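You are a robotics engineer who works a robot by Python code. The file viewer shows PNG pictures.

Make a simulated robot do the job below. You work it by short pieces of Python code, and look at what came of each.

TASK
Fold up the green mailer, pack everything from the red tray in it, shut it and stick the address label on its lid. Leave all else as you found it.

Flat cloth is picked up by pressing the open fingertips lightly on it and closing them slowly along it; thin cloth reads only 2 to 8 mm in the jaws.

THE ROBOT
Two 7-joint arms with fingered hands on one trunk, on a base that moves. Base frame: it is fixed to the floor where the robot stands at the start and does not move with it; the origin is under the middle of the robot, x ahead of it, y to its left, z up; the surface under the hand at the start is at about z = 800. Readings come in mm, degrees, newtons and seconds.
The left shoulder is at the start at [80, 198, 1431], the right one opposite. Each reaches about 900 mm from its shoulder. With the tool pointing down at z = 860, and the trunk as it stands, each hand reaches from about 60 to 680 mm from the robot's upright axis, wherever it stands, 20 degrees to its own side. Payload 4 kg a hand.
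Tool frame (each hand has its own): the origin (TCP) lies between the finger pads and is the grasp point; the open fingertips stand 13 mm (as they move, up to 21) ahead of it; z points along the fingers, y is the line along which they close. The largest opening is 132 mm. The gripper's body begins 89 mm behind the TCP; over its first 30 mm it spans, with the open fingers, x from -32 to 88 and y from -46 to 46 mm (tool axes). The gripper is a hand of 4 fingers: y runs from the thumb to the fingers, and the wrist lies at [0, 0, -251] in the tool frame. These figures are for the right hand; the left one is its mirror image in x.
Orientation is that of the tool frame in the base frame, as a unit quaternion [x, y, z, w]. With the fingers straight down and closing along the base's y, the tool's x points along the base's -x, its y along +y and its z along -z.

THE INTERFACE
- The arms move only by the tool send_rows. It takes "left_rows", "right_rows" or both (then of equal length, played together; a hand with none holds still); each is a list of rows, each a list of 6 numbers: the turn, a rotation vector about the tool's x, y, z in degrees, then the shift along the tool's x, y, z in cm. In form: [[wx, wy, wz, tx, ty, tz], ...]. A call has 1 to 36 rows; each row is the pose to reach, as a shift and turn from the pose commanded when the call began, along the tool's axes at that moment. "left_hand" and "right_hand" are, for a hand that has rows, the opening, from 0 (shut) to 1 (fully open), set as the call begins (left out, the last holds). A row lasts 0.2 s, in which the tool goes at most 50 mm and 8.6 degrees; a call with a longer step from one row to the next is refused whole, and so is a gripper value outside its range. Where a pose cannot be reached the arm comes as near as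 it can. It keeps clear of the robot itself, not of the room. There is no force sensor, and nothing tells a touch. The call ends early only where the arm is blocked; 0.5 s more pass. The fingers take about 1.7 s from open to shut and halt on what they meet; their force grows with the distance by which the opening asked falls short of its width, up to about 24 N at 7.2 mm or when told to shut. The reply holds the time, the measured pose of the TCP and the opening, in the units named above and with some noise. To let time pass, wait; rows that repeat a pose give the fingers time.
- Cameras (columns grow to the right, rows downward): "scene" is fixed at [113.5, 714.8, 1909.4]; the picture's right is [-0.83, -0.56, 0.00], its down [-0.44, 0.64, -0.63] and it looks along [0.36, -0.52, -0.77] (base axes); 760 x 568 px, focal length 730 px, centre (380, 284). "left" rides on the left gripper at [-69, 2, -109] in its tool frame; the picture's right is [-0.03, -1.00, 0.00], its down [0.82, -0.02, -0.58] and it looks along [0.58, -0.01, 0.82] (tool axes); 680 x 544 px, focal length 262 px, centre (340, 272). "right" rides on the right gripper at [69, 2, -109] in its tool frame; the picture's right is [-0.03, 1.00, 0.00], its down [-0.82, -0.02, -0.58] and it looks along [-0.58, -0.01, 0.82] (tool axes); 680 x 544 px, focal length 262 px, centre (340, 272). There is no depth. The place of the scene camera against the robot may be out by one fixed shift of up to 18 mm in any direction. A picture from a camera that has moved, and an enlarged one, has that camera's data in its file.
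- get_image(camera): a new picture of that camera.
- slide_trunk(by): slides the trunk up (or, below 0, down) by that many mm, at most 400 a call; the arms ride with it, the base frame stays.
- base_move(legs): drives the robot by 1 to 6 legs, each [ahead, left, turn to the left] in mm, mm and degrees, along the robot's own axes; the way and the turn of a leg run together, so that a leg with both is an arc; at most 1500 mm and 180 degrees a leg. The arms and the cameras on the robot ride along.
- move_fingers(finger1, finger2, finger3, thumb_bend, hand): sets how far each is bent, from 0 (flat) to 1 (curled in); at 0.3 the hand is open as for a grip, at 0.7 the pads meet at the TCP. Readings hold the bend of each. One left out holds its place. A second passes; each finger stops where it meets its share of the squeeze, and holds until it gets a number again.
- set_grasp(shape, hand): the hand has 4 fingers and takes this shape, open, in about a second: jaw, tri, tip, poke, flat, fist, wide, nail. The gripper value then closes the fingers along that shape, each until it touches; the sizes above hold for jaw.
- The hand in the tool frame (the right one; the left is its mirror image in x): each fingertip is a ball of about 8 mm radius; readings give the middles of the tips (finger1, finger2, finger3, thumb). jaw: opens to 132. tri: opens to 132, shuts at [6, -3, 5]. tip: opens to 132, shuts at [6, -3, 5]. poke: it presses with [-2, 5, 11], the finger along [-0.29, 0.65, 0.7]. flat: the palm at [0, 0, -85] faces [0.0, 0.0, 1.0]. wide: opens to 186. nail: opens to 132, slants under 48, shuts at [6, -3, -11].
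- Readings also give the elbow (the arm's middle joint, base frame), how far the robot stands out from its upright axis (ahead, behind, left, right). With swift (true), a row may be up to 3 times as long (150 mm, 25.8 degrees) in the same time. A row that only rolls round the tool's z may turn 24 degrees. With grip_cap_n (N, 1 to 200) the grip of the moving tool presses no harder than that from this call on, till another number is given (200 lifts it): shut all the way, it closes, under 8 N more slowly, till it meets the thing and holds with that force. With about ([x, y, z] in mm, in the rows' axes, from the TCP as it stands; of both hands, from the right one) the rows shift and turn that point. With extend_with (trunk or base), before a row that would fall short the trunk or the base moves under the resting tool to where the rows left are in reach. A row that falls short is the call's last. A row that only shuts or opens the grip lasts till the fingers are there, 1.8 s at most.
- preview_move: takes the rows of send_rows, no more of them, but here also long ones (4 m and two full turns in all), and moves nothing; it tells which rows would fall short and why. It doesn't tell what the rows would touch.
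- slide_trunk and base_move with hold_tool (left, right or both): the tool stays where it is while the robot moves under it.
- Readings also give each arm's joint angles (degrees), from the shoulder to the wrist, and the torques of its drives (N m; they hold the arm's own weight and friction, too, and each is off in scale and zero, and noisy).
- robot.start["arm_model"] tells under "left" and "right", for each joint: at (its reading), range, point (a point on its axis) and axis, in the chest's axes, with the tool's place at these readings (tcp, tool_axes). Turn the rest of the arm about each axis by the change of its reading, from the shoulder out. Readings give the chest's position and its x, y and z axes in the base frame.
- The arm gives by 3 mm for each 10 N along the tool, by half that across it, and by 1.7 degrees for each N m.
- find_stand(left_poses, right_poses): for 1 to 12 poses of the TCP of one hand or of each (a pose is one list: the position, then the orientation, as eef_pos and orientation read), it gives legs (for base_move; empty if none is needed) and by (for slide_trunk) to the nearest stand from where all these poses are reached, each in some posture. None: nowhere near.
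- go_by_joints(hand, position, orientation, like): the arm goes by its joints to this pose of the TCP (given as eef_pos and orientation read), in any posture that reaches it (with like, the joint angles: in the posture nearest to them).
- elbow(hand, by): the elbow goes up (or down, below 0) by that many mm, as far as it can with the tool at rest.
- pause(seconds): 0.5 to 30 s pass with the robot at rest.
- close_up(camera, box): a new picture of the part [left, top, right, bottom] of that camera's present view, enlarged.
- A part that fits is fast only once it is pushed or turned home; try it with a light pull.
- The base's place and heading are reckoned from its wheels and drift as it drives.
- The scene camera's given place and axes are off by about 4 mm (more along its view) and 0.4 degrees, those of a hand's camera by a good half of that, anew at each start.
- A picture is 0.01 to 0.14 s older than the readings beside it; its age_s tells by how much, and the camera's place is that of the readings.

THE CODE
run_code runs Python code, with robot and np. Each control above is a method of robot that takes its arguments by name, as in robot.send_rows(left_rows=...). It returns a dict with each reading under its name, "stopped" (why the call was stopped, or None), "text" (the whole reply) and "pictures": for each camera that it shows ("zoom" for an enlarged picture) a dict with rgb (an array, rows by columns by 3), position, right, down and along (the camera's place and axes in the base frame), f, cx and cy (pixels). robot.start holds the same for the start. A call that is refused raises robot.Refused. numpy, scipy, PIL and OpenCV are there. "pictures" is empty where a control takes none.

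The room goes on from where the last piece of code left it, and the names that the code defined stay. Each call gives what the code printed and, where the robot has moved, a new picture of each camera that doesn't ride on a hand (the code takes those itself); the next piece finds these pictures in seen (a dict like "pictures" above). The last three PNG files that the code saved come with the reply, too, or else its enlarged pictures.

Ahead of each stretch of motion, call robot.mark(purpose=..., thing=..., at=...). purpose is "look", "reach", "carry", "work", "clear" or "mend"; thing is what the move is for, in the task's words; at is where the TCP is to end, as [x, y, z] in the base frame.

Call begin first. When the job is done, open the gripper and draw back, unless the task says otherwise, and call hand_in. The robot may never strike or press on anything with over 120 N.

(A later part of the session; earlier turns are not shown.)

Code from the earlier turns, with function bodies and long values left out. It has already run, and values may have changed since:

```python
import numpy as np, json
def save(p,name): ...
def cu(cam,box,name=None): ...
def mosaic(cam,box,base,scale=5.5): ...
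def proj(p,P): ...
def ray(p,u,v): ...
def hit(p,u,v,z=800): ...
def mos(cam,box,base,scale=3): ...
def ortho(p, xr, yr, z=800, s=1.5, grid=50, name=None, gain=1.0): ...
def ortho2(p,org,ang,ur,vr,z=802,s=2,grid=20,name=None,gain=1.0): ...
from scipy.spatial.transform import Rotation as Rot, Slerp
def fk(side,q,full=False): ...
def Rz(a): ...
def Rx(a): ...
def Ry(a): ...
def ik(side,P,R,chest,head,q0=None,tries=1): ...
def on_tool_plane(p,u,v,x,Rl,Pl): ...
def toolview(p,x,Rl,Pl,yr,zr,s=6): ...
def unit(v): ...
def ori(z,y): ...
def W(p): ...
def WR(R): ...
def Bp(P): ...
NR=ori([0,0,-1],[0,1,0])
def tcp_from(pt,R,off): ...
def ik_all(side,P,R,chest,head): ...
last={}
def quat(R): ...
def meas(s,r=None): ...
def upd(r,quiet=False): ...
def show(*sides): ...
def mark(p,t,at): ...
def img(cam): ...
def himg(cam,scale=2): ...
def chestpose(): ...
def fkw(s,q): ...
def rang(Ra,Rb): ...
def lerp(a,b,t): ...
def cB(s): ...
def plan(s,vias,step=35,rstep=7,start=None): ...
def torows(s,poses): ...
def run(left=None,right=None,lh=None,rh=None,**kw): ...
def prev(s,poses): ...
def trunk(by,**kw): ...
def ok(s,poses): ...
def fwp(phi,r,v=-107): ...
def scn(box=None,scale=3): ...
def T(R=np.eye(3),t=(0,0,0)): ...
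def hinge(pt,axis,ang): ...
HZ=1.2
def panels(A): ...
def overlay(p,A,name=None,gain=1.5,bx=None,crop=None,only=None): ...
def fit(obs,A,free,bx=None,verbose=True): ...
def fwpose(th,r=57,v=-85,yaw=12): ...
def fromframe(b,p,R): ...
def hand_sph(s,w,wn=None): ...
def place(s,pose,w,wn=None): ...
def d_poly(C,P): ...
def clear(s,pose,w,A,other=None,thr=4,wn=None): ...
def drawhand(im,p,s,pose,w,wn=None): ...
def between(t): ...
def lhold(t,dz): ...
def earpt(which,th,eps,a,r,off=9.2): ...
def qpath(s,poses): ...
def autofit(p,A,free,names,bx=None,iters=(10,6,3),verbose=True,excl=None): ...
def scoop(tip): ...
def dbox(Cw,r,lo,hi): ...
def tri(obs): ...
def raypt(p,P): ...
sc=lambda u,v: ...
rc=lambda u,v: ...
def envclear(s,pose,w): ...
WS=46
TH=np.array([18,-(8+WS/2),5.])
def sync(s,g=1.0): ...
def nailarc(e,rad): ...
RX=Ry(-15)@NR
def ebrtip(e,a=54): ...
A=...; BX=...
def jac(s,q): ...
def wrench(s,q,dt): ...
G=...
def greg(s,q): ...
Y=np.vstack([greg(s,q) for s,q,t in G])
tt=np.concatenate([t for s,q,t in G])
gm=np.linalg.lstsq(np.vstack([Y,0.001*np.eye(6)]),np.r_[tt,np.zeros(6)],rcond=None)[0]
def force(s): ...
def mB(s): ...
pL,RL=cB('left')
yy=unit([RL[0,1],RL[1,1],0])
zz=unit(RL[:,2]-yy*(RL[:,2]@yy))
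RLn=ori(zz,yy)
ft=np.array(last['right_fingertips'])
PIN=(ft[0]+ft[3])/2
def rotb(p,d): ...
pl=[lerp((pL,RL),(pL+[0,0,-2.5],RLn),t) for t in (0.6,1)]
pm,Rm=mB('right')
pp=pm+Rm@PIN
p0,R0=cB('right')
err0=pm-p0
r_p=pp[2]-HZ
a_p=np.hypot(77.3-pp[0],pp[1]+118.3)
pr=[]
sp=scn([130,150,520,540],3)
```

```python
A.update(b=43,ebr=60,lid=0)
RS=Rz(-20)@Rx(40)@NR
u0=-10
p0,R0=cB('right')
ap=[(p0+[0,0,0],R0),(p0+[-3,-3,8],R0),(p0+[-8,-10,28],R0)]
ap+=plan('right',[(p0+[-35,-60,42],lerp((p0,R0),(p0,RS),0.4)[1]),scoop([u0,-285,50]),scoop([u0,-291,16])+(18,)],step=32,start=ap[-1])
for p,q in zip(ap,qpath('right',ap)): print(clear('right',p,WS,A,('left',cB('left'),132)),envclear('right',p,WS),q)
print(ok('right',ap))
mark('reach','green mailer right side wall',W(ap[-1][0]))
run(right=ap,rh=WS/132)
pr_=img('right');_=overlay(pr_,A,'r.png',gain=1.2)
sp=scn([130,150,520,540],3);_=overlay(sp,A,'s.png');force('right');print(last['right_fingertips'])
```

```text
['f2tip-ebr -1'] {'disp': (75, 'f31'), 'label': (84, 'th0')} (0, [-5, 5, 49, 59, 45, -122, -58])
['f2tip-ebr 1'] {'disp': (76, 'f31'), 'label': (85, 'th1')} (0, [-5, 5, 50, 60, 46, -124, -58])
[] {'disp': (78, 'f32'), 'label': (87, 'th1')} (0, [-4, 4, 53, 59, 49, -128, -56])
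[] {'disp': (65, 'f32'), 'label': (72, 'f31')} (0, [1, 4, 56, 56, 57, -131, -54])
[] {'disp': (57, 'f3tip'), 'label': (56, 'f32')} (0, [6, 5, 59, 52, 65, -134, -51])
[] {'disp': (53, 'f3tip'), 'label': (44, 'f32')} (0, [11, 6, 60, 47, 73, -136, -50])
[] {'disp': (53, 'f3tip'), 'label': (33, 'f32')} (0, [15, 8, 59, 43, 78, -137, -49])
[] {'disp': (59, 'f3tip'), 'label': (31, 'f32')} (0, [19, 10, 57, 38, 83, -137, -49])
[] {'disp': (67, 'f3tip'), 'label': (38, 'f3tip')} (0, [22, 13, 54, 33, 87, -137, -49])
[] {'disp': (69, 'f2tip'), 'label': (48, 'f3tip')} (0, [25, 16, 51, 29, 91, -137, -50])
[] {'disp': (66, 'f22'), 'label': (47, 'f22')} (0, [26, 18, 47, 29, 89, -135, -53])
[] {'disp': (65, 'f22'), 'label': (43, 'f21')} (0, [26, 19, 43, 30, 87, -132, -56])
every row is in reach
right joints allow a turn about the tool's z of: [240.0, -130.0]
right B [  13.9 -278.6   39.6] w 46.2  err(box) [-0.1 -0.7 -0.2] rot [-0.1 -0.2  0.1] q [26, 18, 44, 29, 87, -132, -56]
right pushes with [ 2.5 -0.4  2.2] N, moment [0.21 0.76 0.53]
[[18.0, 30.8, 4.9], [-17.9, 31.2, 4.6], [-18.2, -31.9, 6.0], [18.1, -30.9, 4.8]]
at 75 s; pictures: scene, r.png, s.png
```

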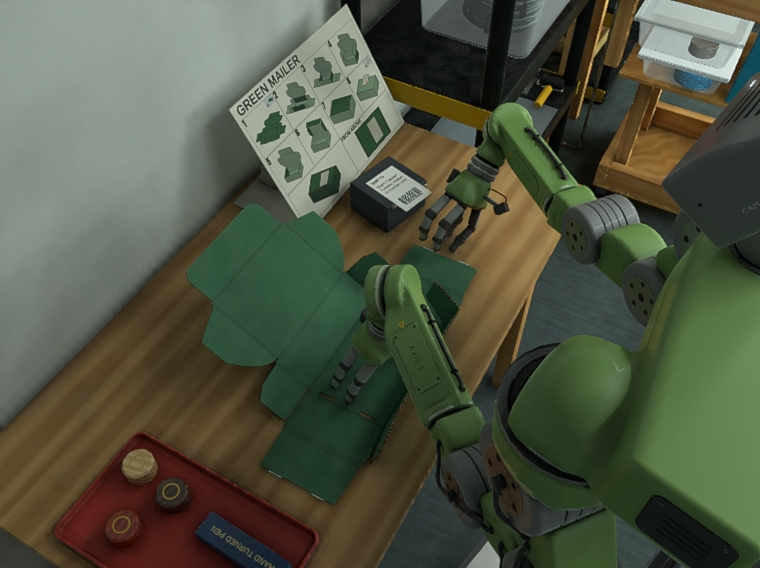

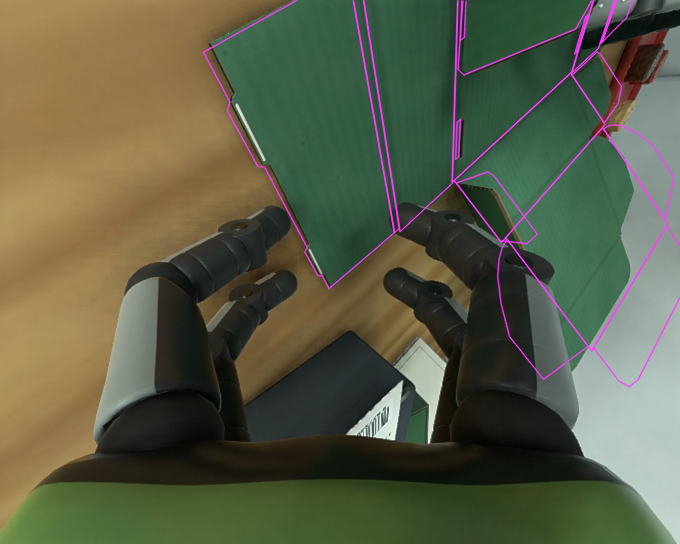

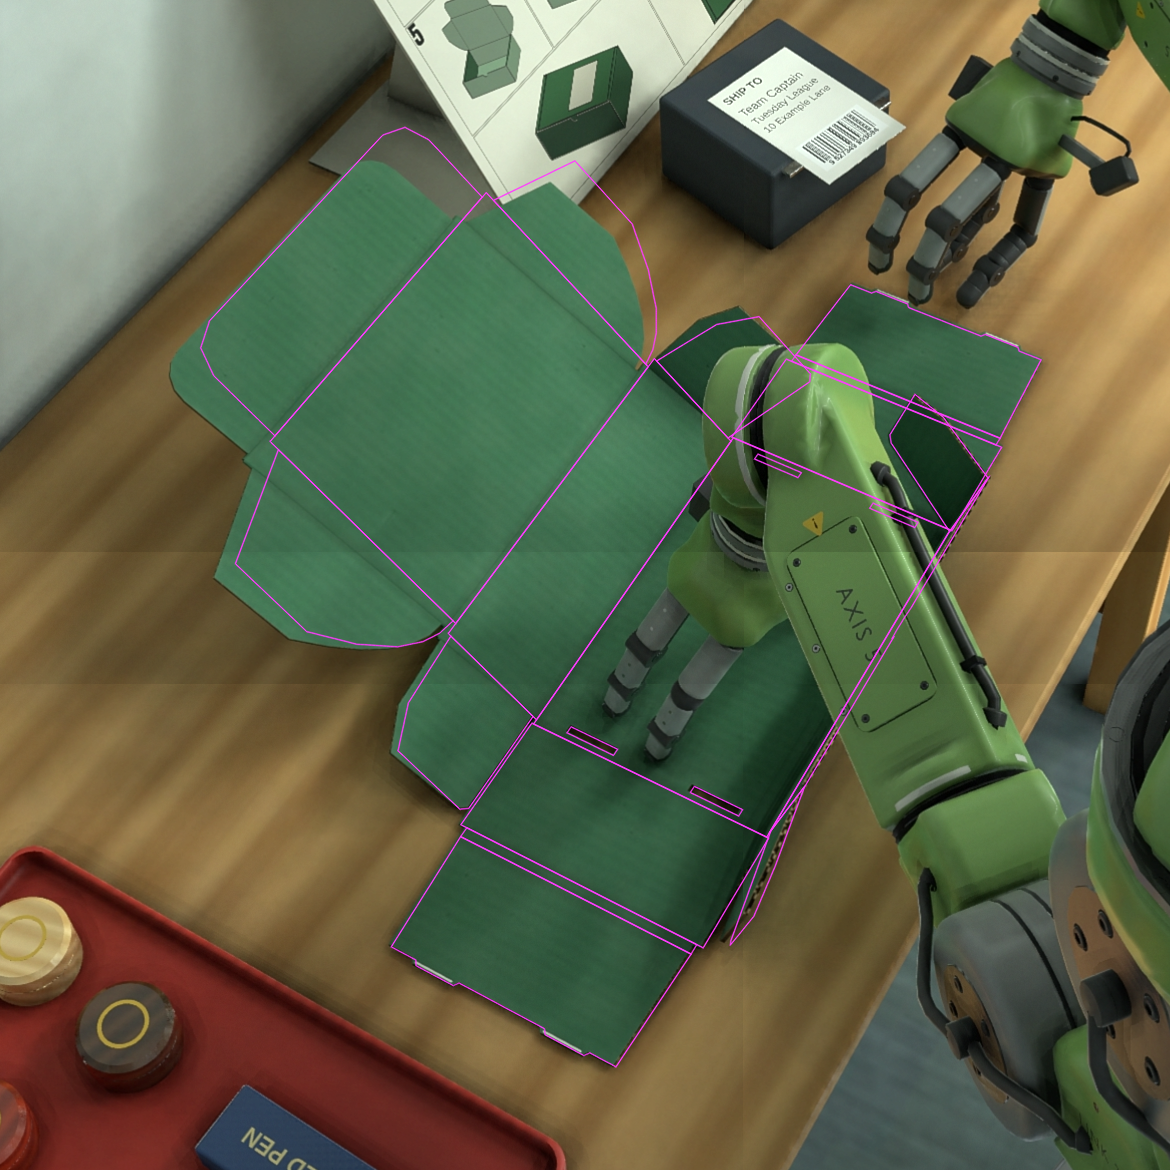

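```python
A.update(b=36,lid=-3,ebr=58)
def sidept(s,beta,phi,d,u=0,off=0):
    """point d mm along the side panel from the floor crease; off: outward normal offset"""
    v,z=121.5,HZ;rem=d
    for L_,an in((75.5,beta),(6.3,beta+phi/2),(1e9,beta+phi)):
        l=min(rem,L_);an=np.radians(an);v+=l*np.cos(an);z+=l*np.sin(an);rem-=l
        if rem<=0: break
    return np.array([u,s*(v+off*np.sin(an)),z-off*np.cos(an)])
pts=[[u0,-288,11],[u0,-285,7.8],[u0,-281,7.6],[u0,-277.5,7.6],[u0,-275,7.8]]
for b_,cmp in((0.3,5.5),(1,5.5),(2.5,5),(5,4.5),(8,4),(11,3.5),(14,3),(17,3)):
    pts.append(sidept(-1,b_,1.7*b_,155.8-cmp,u0)+[0,-4,8.2])
pr=[scoop(p) for p in pts];print(np.round(pts[-1]),ok('right',pr))
mark('work','green mailer right side wall',W(pr[-1][0]))
run(right=pr);print(last['right_fingertips'])
A.update(sr=15,tr=16,ir=16)
pr_=img('right');_=overlay(pr_,A,'r.png',gain=1.2)
sp=scn([330,200,520,400],4);_=overlay(sp,A,'s.png')
```

```text
[ -10. -252.   86.] every row is in reach
right joints allow a turn about the tool's z of: [230.0, -160.0]
right B [  13.6 -239.5  109.2] w 45.4  err(box) [-0.4 -0.2 -0.3] rot [-0.1 -0.2  0.1] q [22, 8, 65, 29, 95, -141, -41]
[[18.0, 30.8, 4.9], [-17.9, 31.2, 4.6], [-18.2, -30.6, 5.7], [19.5, -30.0, 5.2]]
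at 78 s; pictures: scene, r.png, s.png
```

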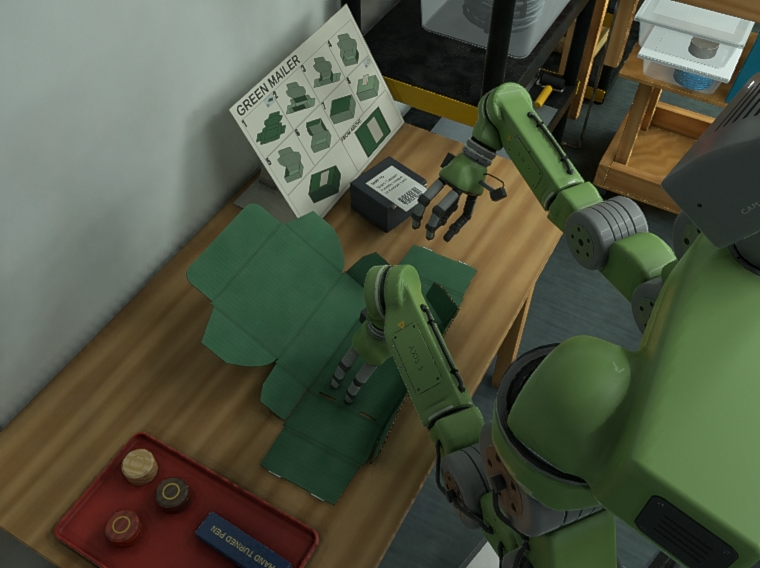

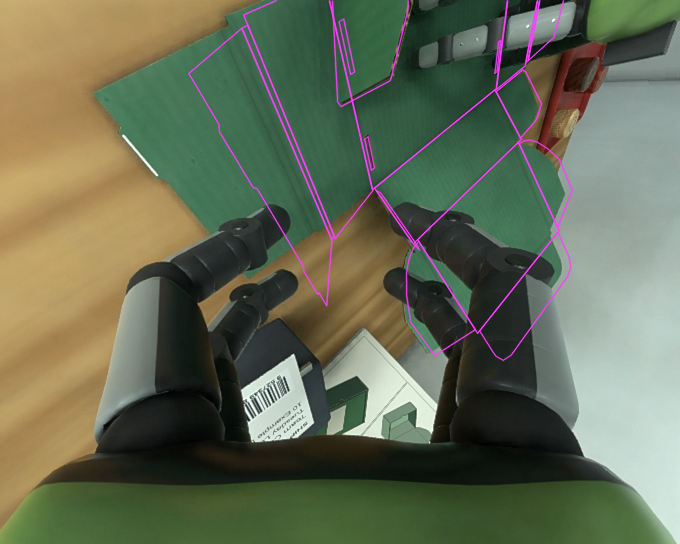

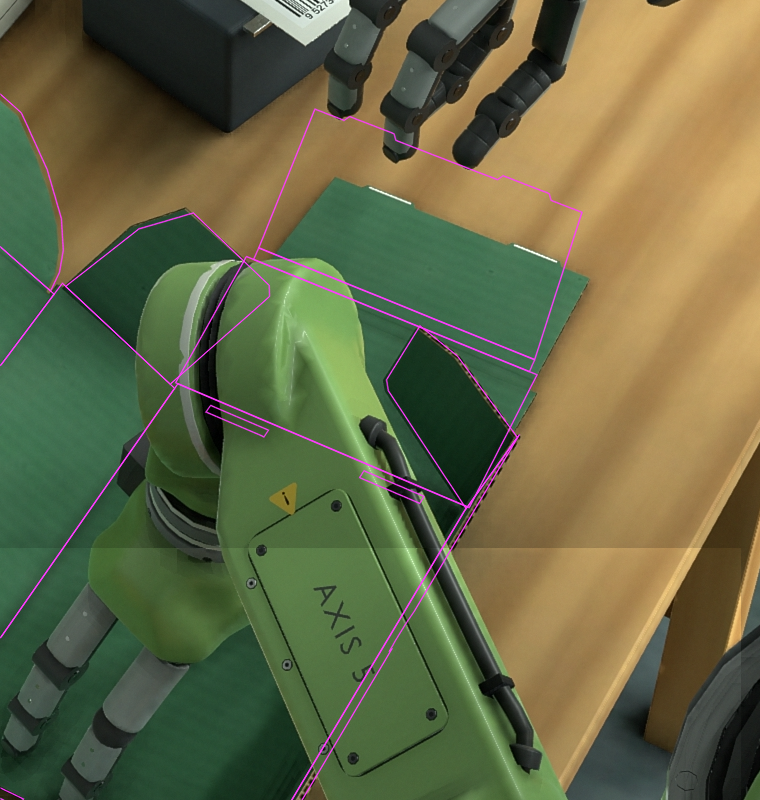

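```python
A.update(sr=0,tr=0,ir=0)
ap=plan('right',[scoop([u0,-286,35]),scoop([u0,-288,12])+(14,)],step=30)
pts=[[u0,-285,7.8],[u0,-281,7.6],[u0,-278.5,7.8],[u0,-277,8.5]]
def innerarc(phi,cmp): return sidept(-1,0,phi,155.8-cmp,u0)+[0,-4,8.2]
pts+=[innerarc(2,4.5),innerarc(6,5),innerarc(12,5.5)]
pr=ap+[scoop(p) for p in pts]
mark('mend','green mailer right side wall',W(pr[-1][0]))
run(right=pr);print(last['right_fingertips'])
pr_=img('right');z=mos('right',[180,40,480,320],pr_,3);_=overlay(z,dict(A,tr=6,ir=6),'r.png',gain=1.2)
```

```text
right joints allow a turn about the tool's z of: [240.0, -130.0]
right B [  13.1 -263.2   49.3] w 47.7  err(box) [-0.8 -2.1  1.2] rot [-0.5 -0.2  0.2] q [24, 14, 50, 30, 88, -133, -54]
[[18.0, 30.8, 4.9], [-17.9, 31.2, 4.6], [-18.2, -30.6, 5.7], [18.5, -33.5, 5.8]]
at 80 s; pictures: scene, r.png
```

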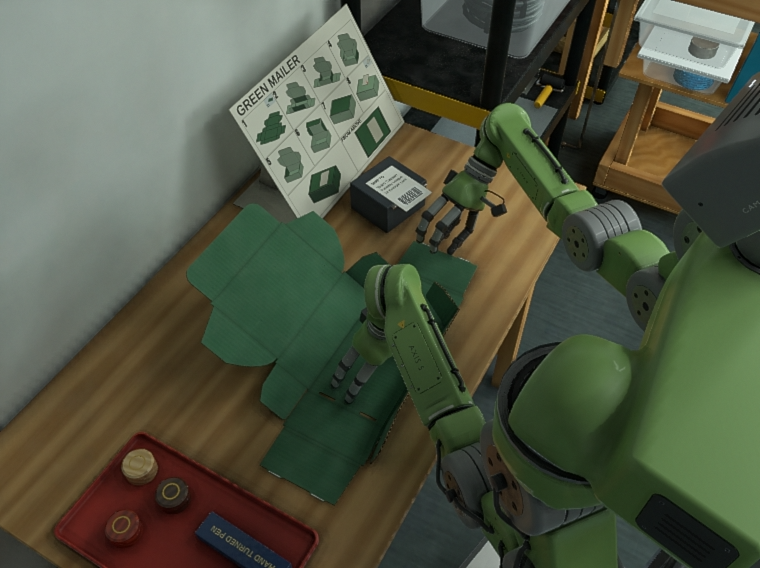

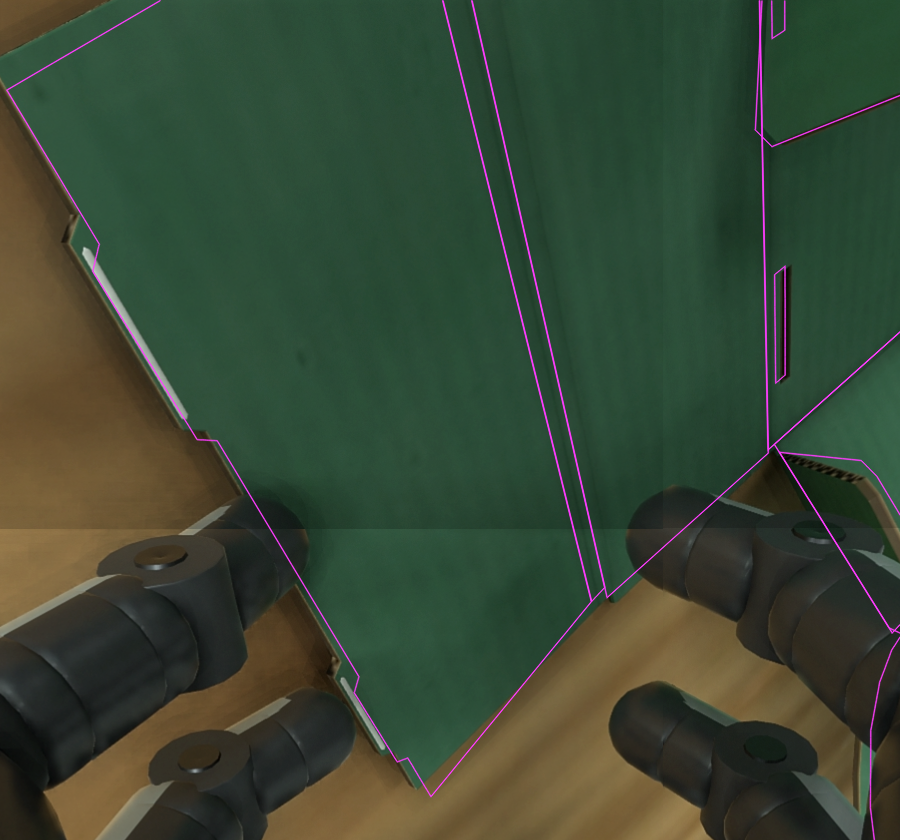

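```python
pr=[]
for phi in (19,27,36,45,54,62,68,72):
    d=np.interp(phi,[20,72],[0,16]);R=Rx(-d)@RS
    offv=Rx(-d)@np.array([0,-4,8.2])
    pr.append((tcp_from(sidept(-1,0,phi,155.8-5.5,u0)+offv,R,TH),R))
print(ok('right',pr))
mark('work','green mailer right side wall',W(pr[-1][0]))
run(right=pr);print(last['right_fingertips'])
pr_=img('right');_=overlay(pr_,dict(A,tr=36,ir=36),'r.png',gain=1.2)
```

```text
every row is in reach
right joints allow a turn about the tool's z of: [220.0, -160.0]
right B [  12.8 -207.2  102.1] w 43.7  err(box) [-1.1 -1.5  3.8] rot [-0.2 -0.2  0. ] q [13, -5, 70, 45, 77, -136, -40]
[[18.0, 30.8, 4.9], [-17.9, 31.2, 4.6], [-18.2, -30.6, 5.7], [18.1, -28.8, 5.2]]
at 83 s; pictures: scene, r.png
```

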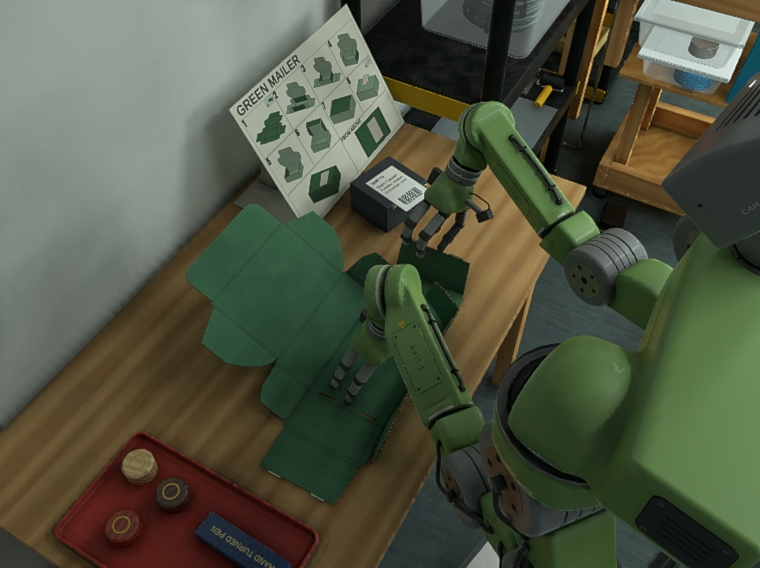

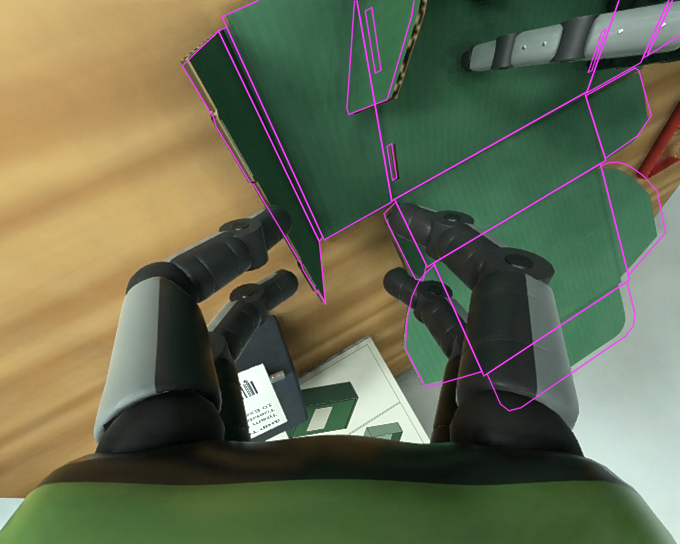

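```python
def Rs(slope,yaw=0): return Rz(yaw)@Rx(90-slope)@NR
LOW=np.array([0,-31,5.])
def low(v,z,slope,yaw=0,u=-2): 
    R=Rs(slope,yaw);return (tcp_from([u,v,z],R,LOW),R)
p0,R0=cB('right');lp=p0+R0@LOW;print(lp)
rel=[low(-246,79,63,-18,5),low(-264,70,57,-15,3),low(-280,52,51,-11,1),low(-288,30,45,-6),low(-280,15,42,-2)]
ins=[low(-260,13,40),low(-238,13,40),low(-216,15,40),low(-199,18,41)]
betas=[26,34,43,52,61,70,78,86,92]
arc=[]
for b_ in betas:
    q=sidept(-1,b_,0,72,off=9.2);arc.append(low(q[1],q[2],np.interp(b_,[20,92],[42,82])))
HL=('left',mB('left'),132)
for p in rel: print(clear('right',p,WS,dict(A,tr=13,ir=13),HL),envclear('right',p,WS)['label'])
for p,b_ in zip(ins,(0,5,13,20)): print(clear('right',p,WS,dict(A,sr=b_,tr=14,ir=14),HL))
for p,b_ in zip(arc,betas): print(b_,clear('right',p,WS,dict(A,sr=b_,tr=13,ir=13,efr=max(61,b_),ebr=max(58,b_)),HL))
print(ok('right',rel+ins+arc),qpath('right',rel+ins+arc)[::3])
```

```text
[   6.91446717 -230.76716718   80.73223729]
[] (61, 'f31')
[] (53, 'f32')
[] (52, 'f31')
[] (51, 'f30')
[] (42, 'body')
[]
[]
[]
['f1tip-efr 2', 'thtip-sr 2', 'thtip-tr 2', 'thtip-ir 4']
26 ['f1tip-efr 4', 'thtip-sr 0', 'thtip-tr 1', 'th2-ir 2']
34 ['thtip-sr 0', 'thtip-tr 1', 'th2-ir 3']
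43 ['thtip-sr 0', 'thtip-tr 1', 'th2-ir 3']
52 ['thtip-sr 0', 'thtip-tr 1', 'th2-ir 4']
61 ['thtip-sr 0', 'thtip-tr 1']
70 ['thtip-efr 4', 'thtip-sr 0', 'thtip-tr 1']
78 ['thtip-efr 3', 'thtip-sr 0', 'thtip-tr 1']
86 ['thtip-efr 4', 'thtip-sr 0', 'thtip-tr 1']
92 ['thtip-efr 4', 'thtip-sr 0', 'thtip-tr 1', 'HAND f1tip-f20 18']
every row is in reach [(0, [15, 4, 67, 34, 83, -141, -39]), (0, [26, 30, 38, 19, 96, -144, -60]), (0, [22, 30, 36, 17, 99, -145, -63]), (0, [16, 13, 53, 24, 98, -144, -55]), (0, [8, 2, 66, 34, 88, -146, -46]), (0, [-2, -5, 71, 43, 75, -146, -38])]
at 83 s; pictures: scene
```

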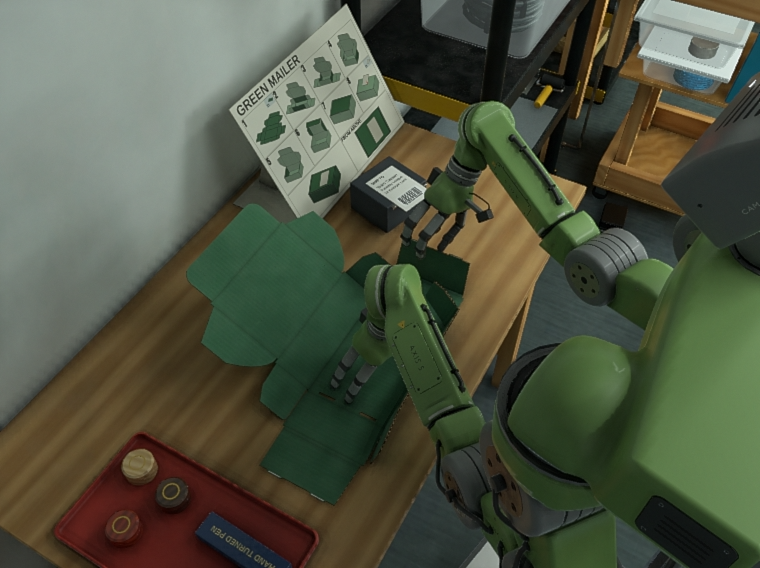

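```python
rel=[low(-246,79,63,-18,5),low(-264,70,57,-15,4),low(-280,52,51,-11,3),low(-288,30,45,-6,3),low(-283,15,42,-2,3)]
mark('work','green mailer right side wall',W(rel[-1][0]))
run(right=rel)
pr_=img('right');_=overlay(pr_,dict(A,tr=13,ir=13),'r.png',gain=1.2)
```

```text
right joints allow a turn about the tool's z of: [250.0, -120.0]
right B [   2.6 -265.6   41.7] w 46.0  err(box) [-0.9  0.4  0.3] rot [ 0.3  0.  -0.1] q [25, 39, 27, 15, 95, -142, -68]
at 84 s; pictures: scene, r.png
```

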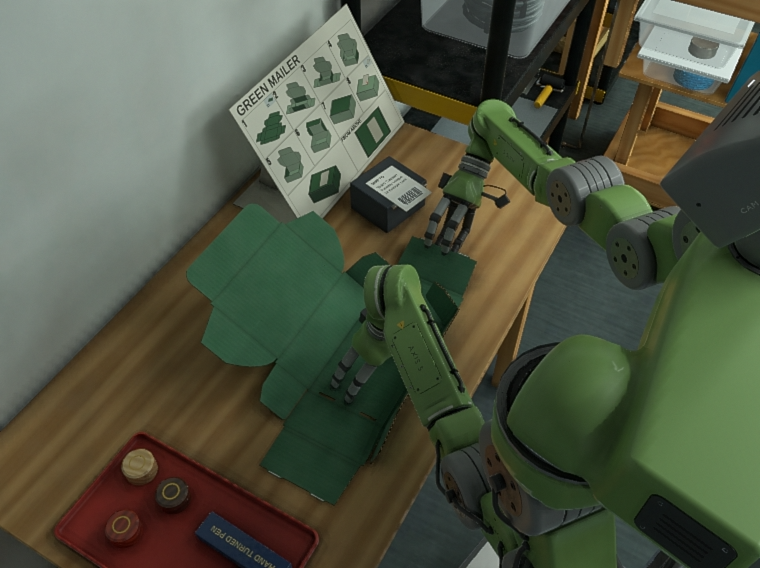

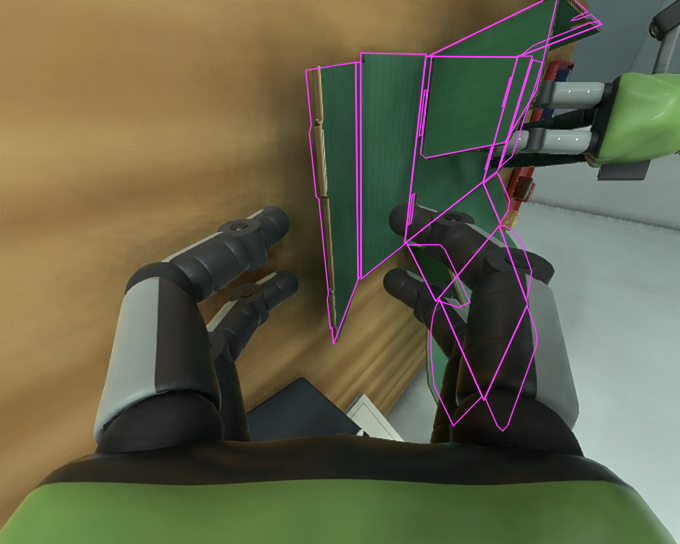

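```python
ins=[low(-260,13,40,u=3),low(-238,13,40,u=3),low(-216,15,40,u=3),low(-199,18,41,u=3)]
betas=[26,34,43,52,61,70,78,85,90,92]
arc=[]
for b_ in betas:
    q=sidept(-1,b_,0,72,off=9.2);arc.append(low(q[1],q[2],np.interp(b_,[20,92],[42,82]),u=3))
mark('work','green mailer right side wall',W(arc[-1][0]))
run(right=ins+arc);print(last['right_fingertips']);force('right')
A.update(sr=92,tr=15,ir=15,efr=90,ebr=90)
pr_=img('right');_=overlay(pr_,A,'r.png',gain=1.2)
sp=scn([130,150,520,540],3);_=overlay(sp,A,'s.png')
```

```text
right joints allow a turn about the tool's z of: [220.0, -150.0]
right B [  3.1 -98.2  82. ] w 44.5  err(box) [ 0.1 -0.  -0.7] rot [-0.1 -0.2 -0.2] q [-9, -7, 73, 44, 65, -143, -36]
[[18.0, 30.8, 4.9], [-17.9, 31.2, 4.6], [-18.2, -30.6, 5.7], [19.7, -30.8, 5.9]]
right pushes with [-1.3  3.8  2. ] N, moment [-0.24 -0.06 -0.13]
at 88 s; pictures: scene, r.png, s.png
```

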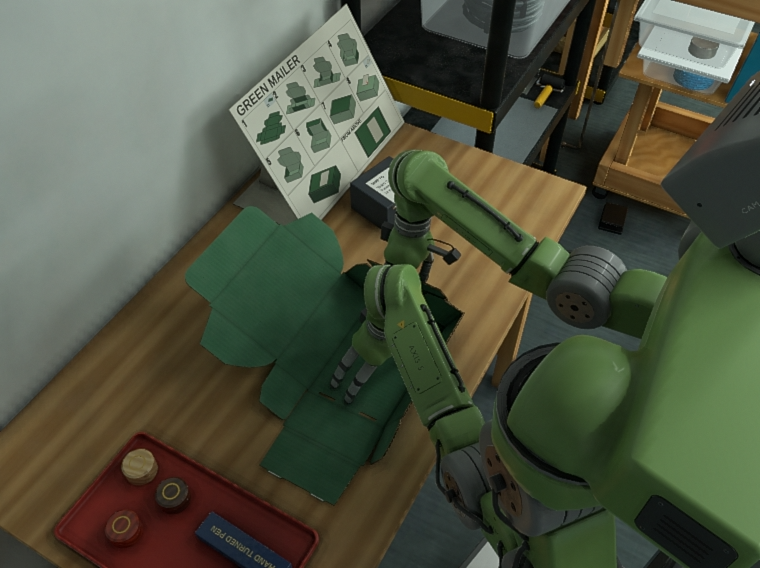

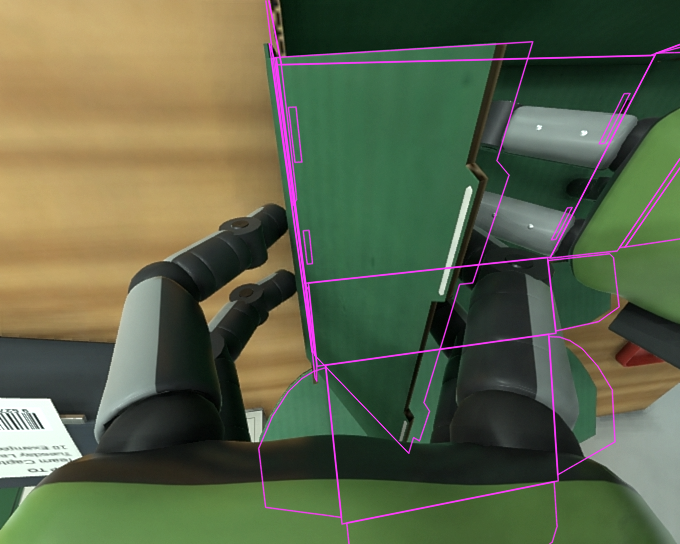

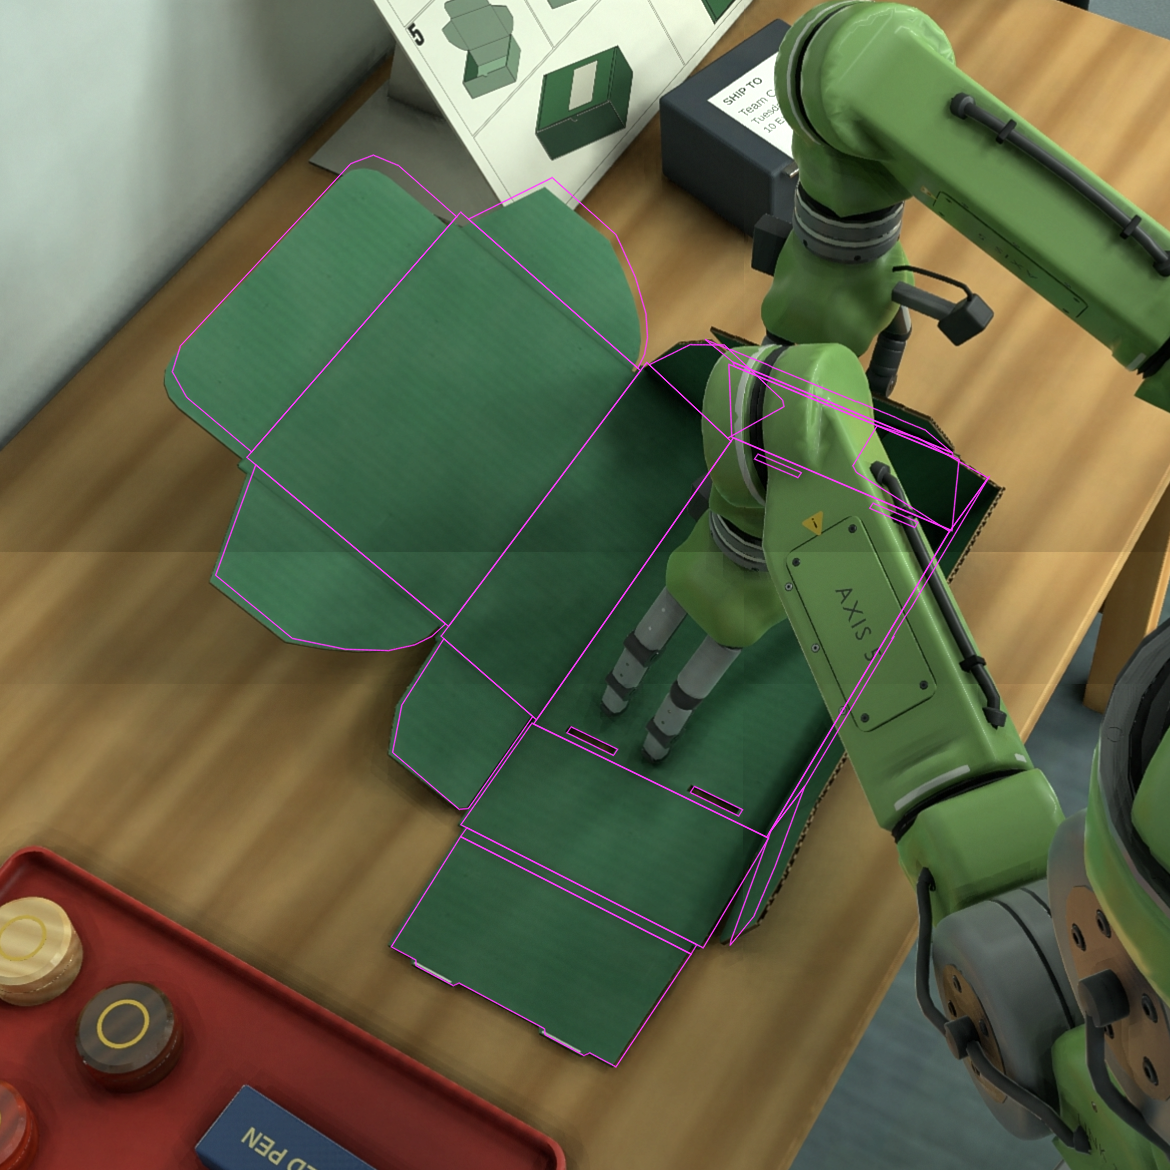

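```python
arc=[]
for b_,d,off,s_ in ((85,72,9.2,82),(74,73,9.2,80),(62,75,9.2,79),(52,78,9.5,78),(44,84,11,78)):
    q=sidept(-1,b_,28,d,off=off);arc.append(low(q[1],q[2],s_,u=3))
arc.append(low(-203,66,80,u=6))
A.update(sr=42,tr=14,ir=14,efr=66,ebr=58,f=71)
for p in arc[-2:]: print(p[0].round(),clear('right',p,WS,A,HL))
mark('clear','green mailer right side wall',W(arc[-1][0]))
run(right=arc)
pr_=img('right');_=overlay(pr_,A,'r.png',gain=1.2)
sp=scn([300,200,520,400],4);_=overlay(sp,A,'s.png')
```

```text
[   3. -161.   69.] ['thtip-tr 0', 'th0-ir -4']
[   6. -173.   76.] []
right joints allow a turn about the tool's z of: [230.0, -140.0]
right B [   5.  -172.6   74.4] w 46.6  err(box) [-1.   0.7 -1.9] rot [0.  0.2 0.1] q [1, -1, 69, 41, 67, -144, -46]
at 89 s; pictures: scene, r.png, s.png
```

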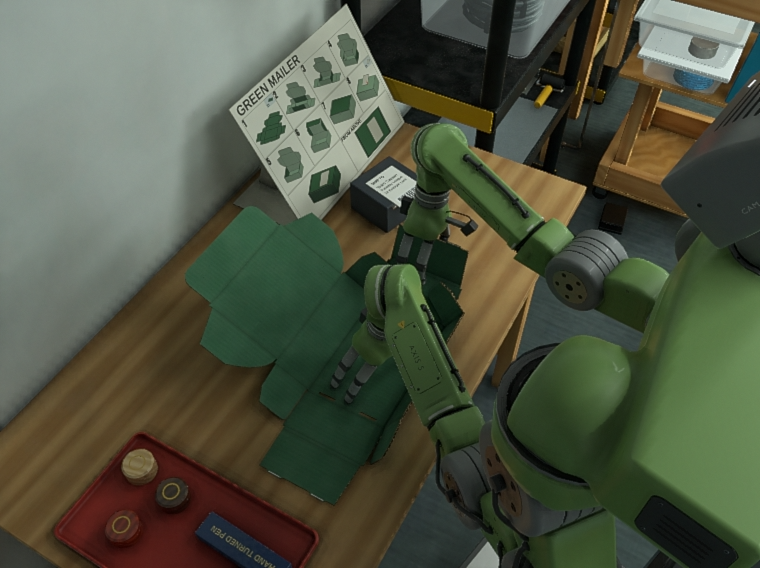

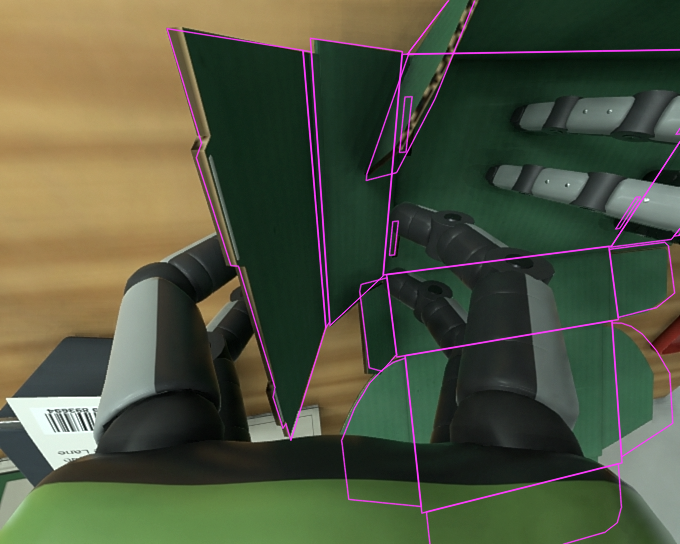

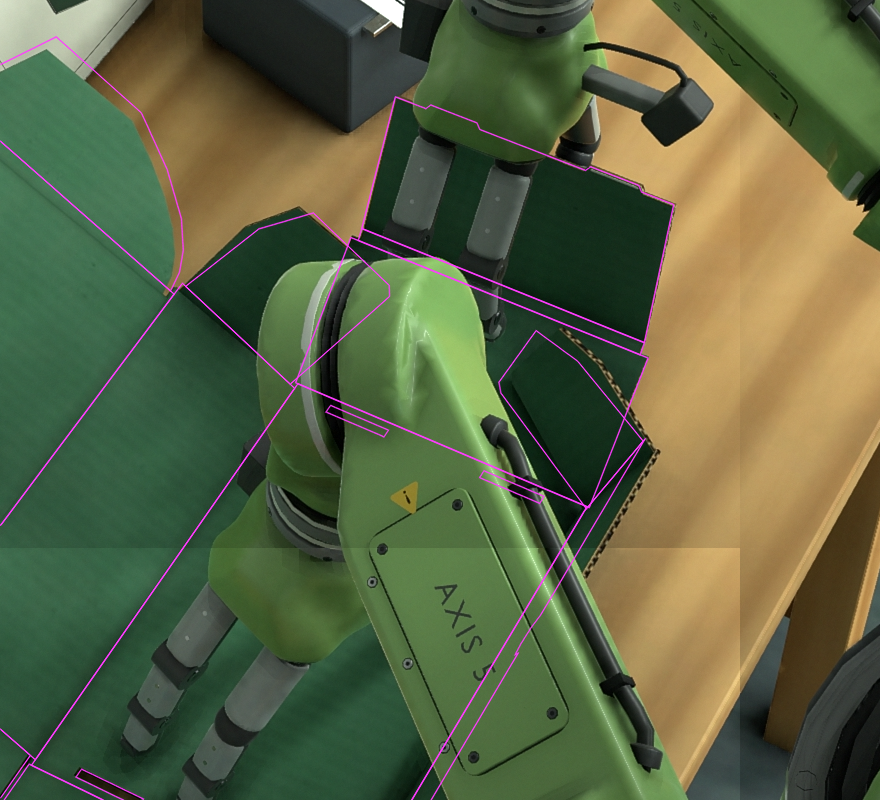

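```python
A,_=fit([(sp,'ebr',3,(299,208)),(sp,'b',3,(176,289)),(sp,'wr',6,(47,50)),(sp,'efr',3,(561,328)),(sp,'f',8,(657,451))],A,['b','lid','ebr','f','efr'])
PIN=np.array([18,0,4.])
pin0=earpt('ebr',A['b'],64,56,42,off=0);pt=(tcp_from(pin0,RX,PIN),RX)
p0,R0=cB('right')
pr=plan('right',[(np.array([60,-171,79.]),lerp((p0,R0),pt,0.5)[1]),(np.array([108,-168,80.]),RX),(np.array([110,-152,78.]),RX,14),pt+(10,)],step=22)
for p in pr: print(p[0].round(),clear('right',p,WS,A,HL),envclear('right',p,WS)['label'])
for th in (45,60,75,90):
    e=np.interp(th,[34,65],[64,90]);p=(tcp_from(earpt('ebr',th,e,56,42,off=0),RX,PIN),RX)
    print(th,clear('right',p,WS,dict(A,ebr=e,b=th),HL))
print(ok('right',pr))
```

```text
{'b': 30.5, 'lid': -0.4, 'ebr': 56.9, 'f': 65.2, 'efr': 61.8} res [-0.  -0.  -0.2 -0.2 -0.8 -0.7 -0.1 -0.2  0.9 -0.9]
[  28. -172.   77.] [] (76, 'f30')
[  50. -171.   78.] ['th0-ir 3'] (75, 'f31')
[  71. -170.   79.] ['th0-ir -0'] (78, 'f31')
[  93. -169.   80.] ['f2tip-ebr 2', 'th0-ir -1'] (78, 'th1')
[ 109. -164.   79.] ['th0-ir -3'] (84, 'th1')
[ 109. -151.   78.] ['th0-ir -2'] (95, 'th0')
[ 104. -143.   74.] ['th0-ir -4'] (101, 'th0')
45 []
60 []
75 []
90 ['thtip-sr 3']
every row is in reach
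at 89 s; pictures: scene
```

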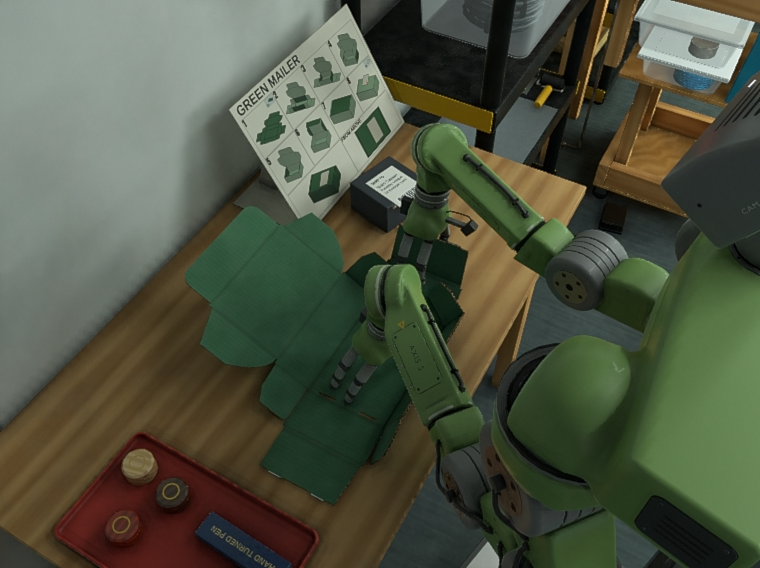

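```python
RV=Ry(3)@NR
pin0=earpt('ebr',A['b'],63,55,42,off=0);pt=(tcp_from(pin0,RV,PIN),RV)
pr=plan('right',[(np.array([60,-172,77.]),lerp((p0,R0),pt,0.5)[1]),(np.array([104,-170,76.]),RV),(np.array([110,-156,73.]),RV,14),pt+(10,)],step=22)
for p in pr: print(p[0].round(),clear('right',p,WS,A,HL))
print(ok('right',pr))
mark('reach','green mailer back right ear',W(pr[-1][0]))
run(right=pr)
r=upd(robot.move_fingers(finger1=0.76,thumb_bend=0.76,hand='right'))
print(r['right_fingertips'],r['right_bend'],r['right_width'])
pr_=img('right');_=overlay(pr_,A,'r.png',gain=1.2)
```

```text
[  28. -173.   77.] []
[  50. -172.   77.] ['th0-ir 4']
[  72. -171.   77.] ['f2tip-ebr 3', 'th0-ir 2']
[  94. -170.   76.] ['f2tip-ebr -3', 'th0-ir 3']
[ 107. -163.   75.] ['f2tip-ebr -1']
[ 109. -152.   71.] []
[ 107. -143.   68.] []
every row is in reach
right joints allow a turn about the tool's z of: [230.0, -130.0]
right B [ 106.9 -143.2   67.5] w 46.6  err(box) [ 0.1  0.  -0.3] rot [-0.1 -0.1 -0.3] q [-9, 31, 40, 30, 47, -131, -48]
[[17.8, 16.1, 3.5], [-17.9, 31.2, 4.6], [-17.4, -31.4, 4.9], [18.0, 1.2, 2.3]] [0.66, 0.56, 0.56, 0.72] 0.0
at 93 s; pictures: scene, r.png
```

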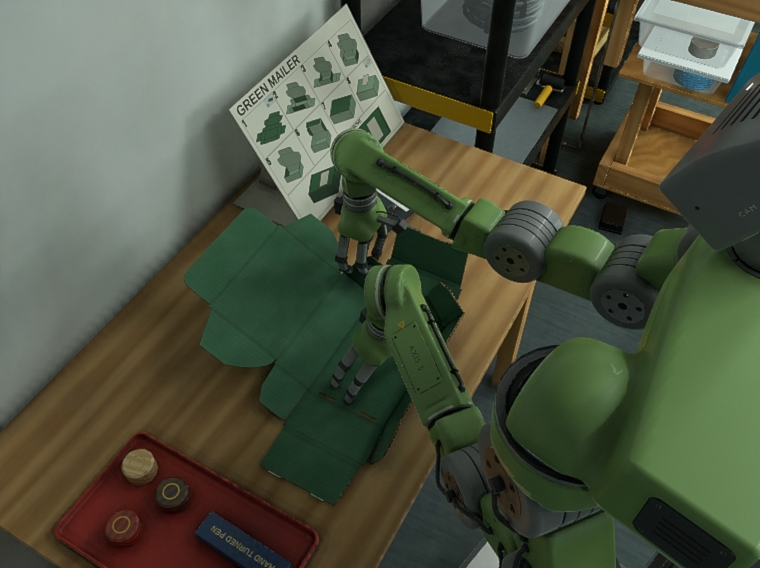

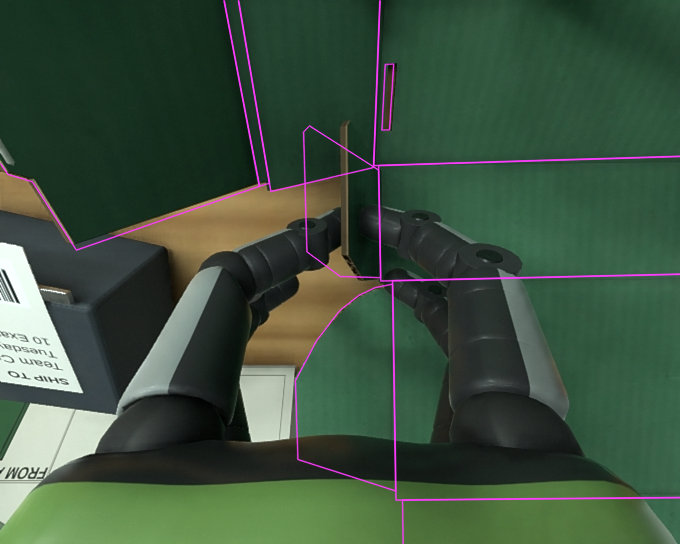

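```python
ft=np.array(last['right_fingertips']);PIN=(ft[0]+ft[3])/2
p0,R0=cB('right');pp=p0+R0@PIN
th0=np.radians(A['b']);q=pp-[77.3,-118.3,HZ]
r_p=q@[np.cos(th0),0,np.sin(th0)];n_p=q@[-np.sin(th0),0,np.cos(th0)];a_p=np.hypot(n_p,q[1]);e_p=np.degrees(np.arctan2(n_p,-q[1]));print(r_p,a_p,e_p)
pr=[]
for th in (35,43,52,61,70,78,85,90):
    R=lerp((pp,RV),(pp,RX),np.interp(th,[31,80],[0,1]))[1]
    e=np.interp(th,[31,65],[e_p,91])
    pr.append((tcp_from(earpt('ebr',th,e,a_p,r_p,off=0),R,PIN)+[0,0,-np.interp(th,[40,90],[0,5])],R))
    print(th,clear('right',pr[-1],20,dict(A,b=th,ebr=e),HL))
mark('work','green mailer back wall',W(pr[-1][0]))
run(right=pr);force('right');print(last['right_fingertips'])
A.update(b=90,ebr=90)
pr_=img('right');_=overlay(pr_,A,'r.png',gain=1.2)
sp=scn([230,180,520,520],3);_=overlay(sp,A,'s.png')
```

```text
42.69073991035026 52.46969830422166 71.87888448471601
35 ['f2tip-ebr -6']
43 ['f2tip-ebr -5']
52 ['f2tip-ebr -3']
61 ['f2tip-ebr -0']
70 ['f1tip-ebr 0']
78 ['f1tip-ebr 0']
85 ['f1tip-ebr 0']
90 ['f1tip-ebr 0', 'thtip-sr 2']
right joints allow a turn about the tool's z of: [230.0, -120.0]
right B [  39.1 -126.7   48.8] w 0.0  err(box) [-2.3 -0.7  2.5] rot [ 0.  -0.3 -0.1] q [-9, -9, 57, 64, 43, -121, -53]
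right pushes with [-0.3  0.7 -3.4] N, moment [-0.05  0.05 -0.1 ]
[[17.8, 16.1, 3.5], [-17.9, 31.2, 4.6], [-17.4, -31.4, 4.9], [17.5, 2.1, 0.8]]
at 95 s; pictures: scene, r.png, s.png
```

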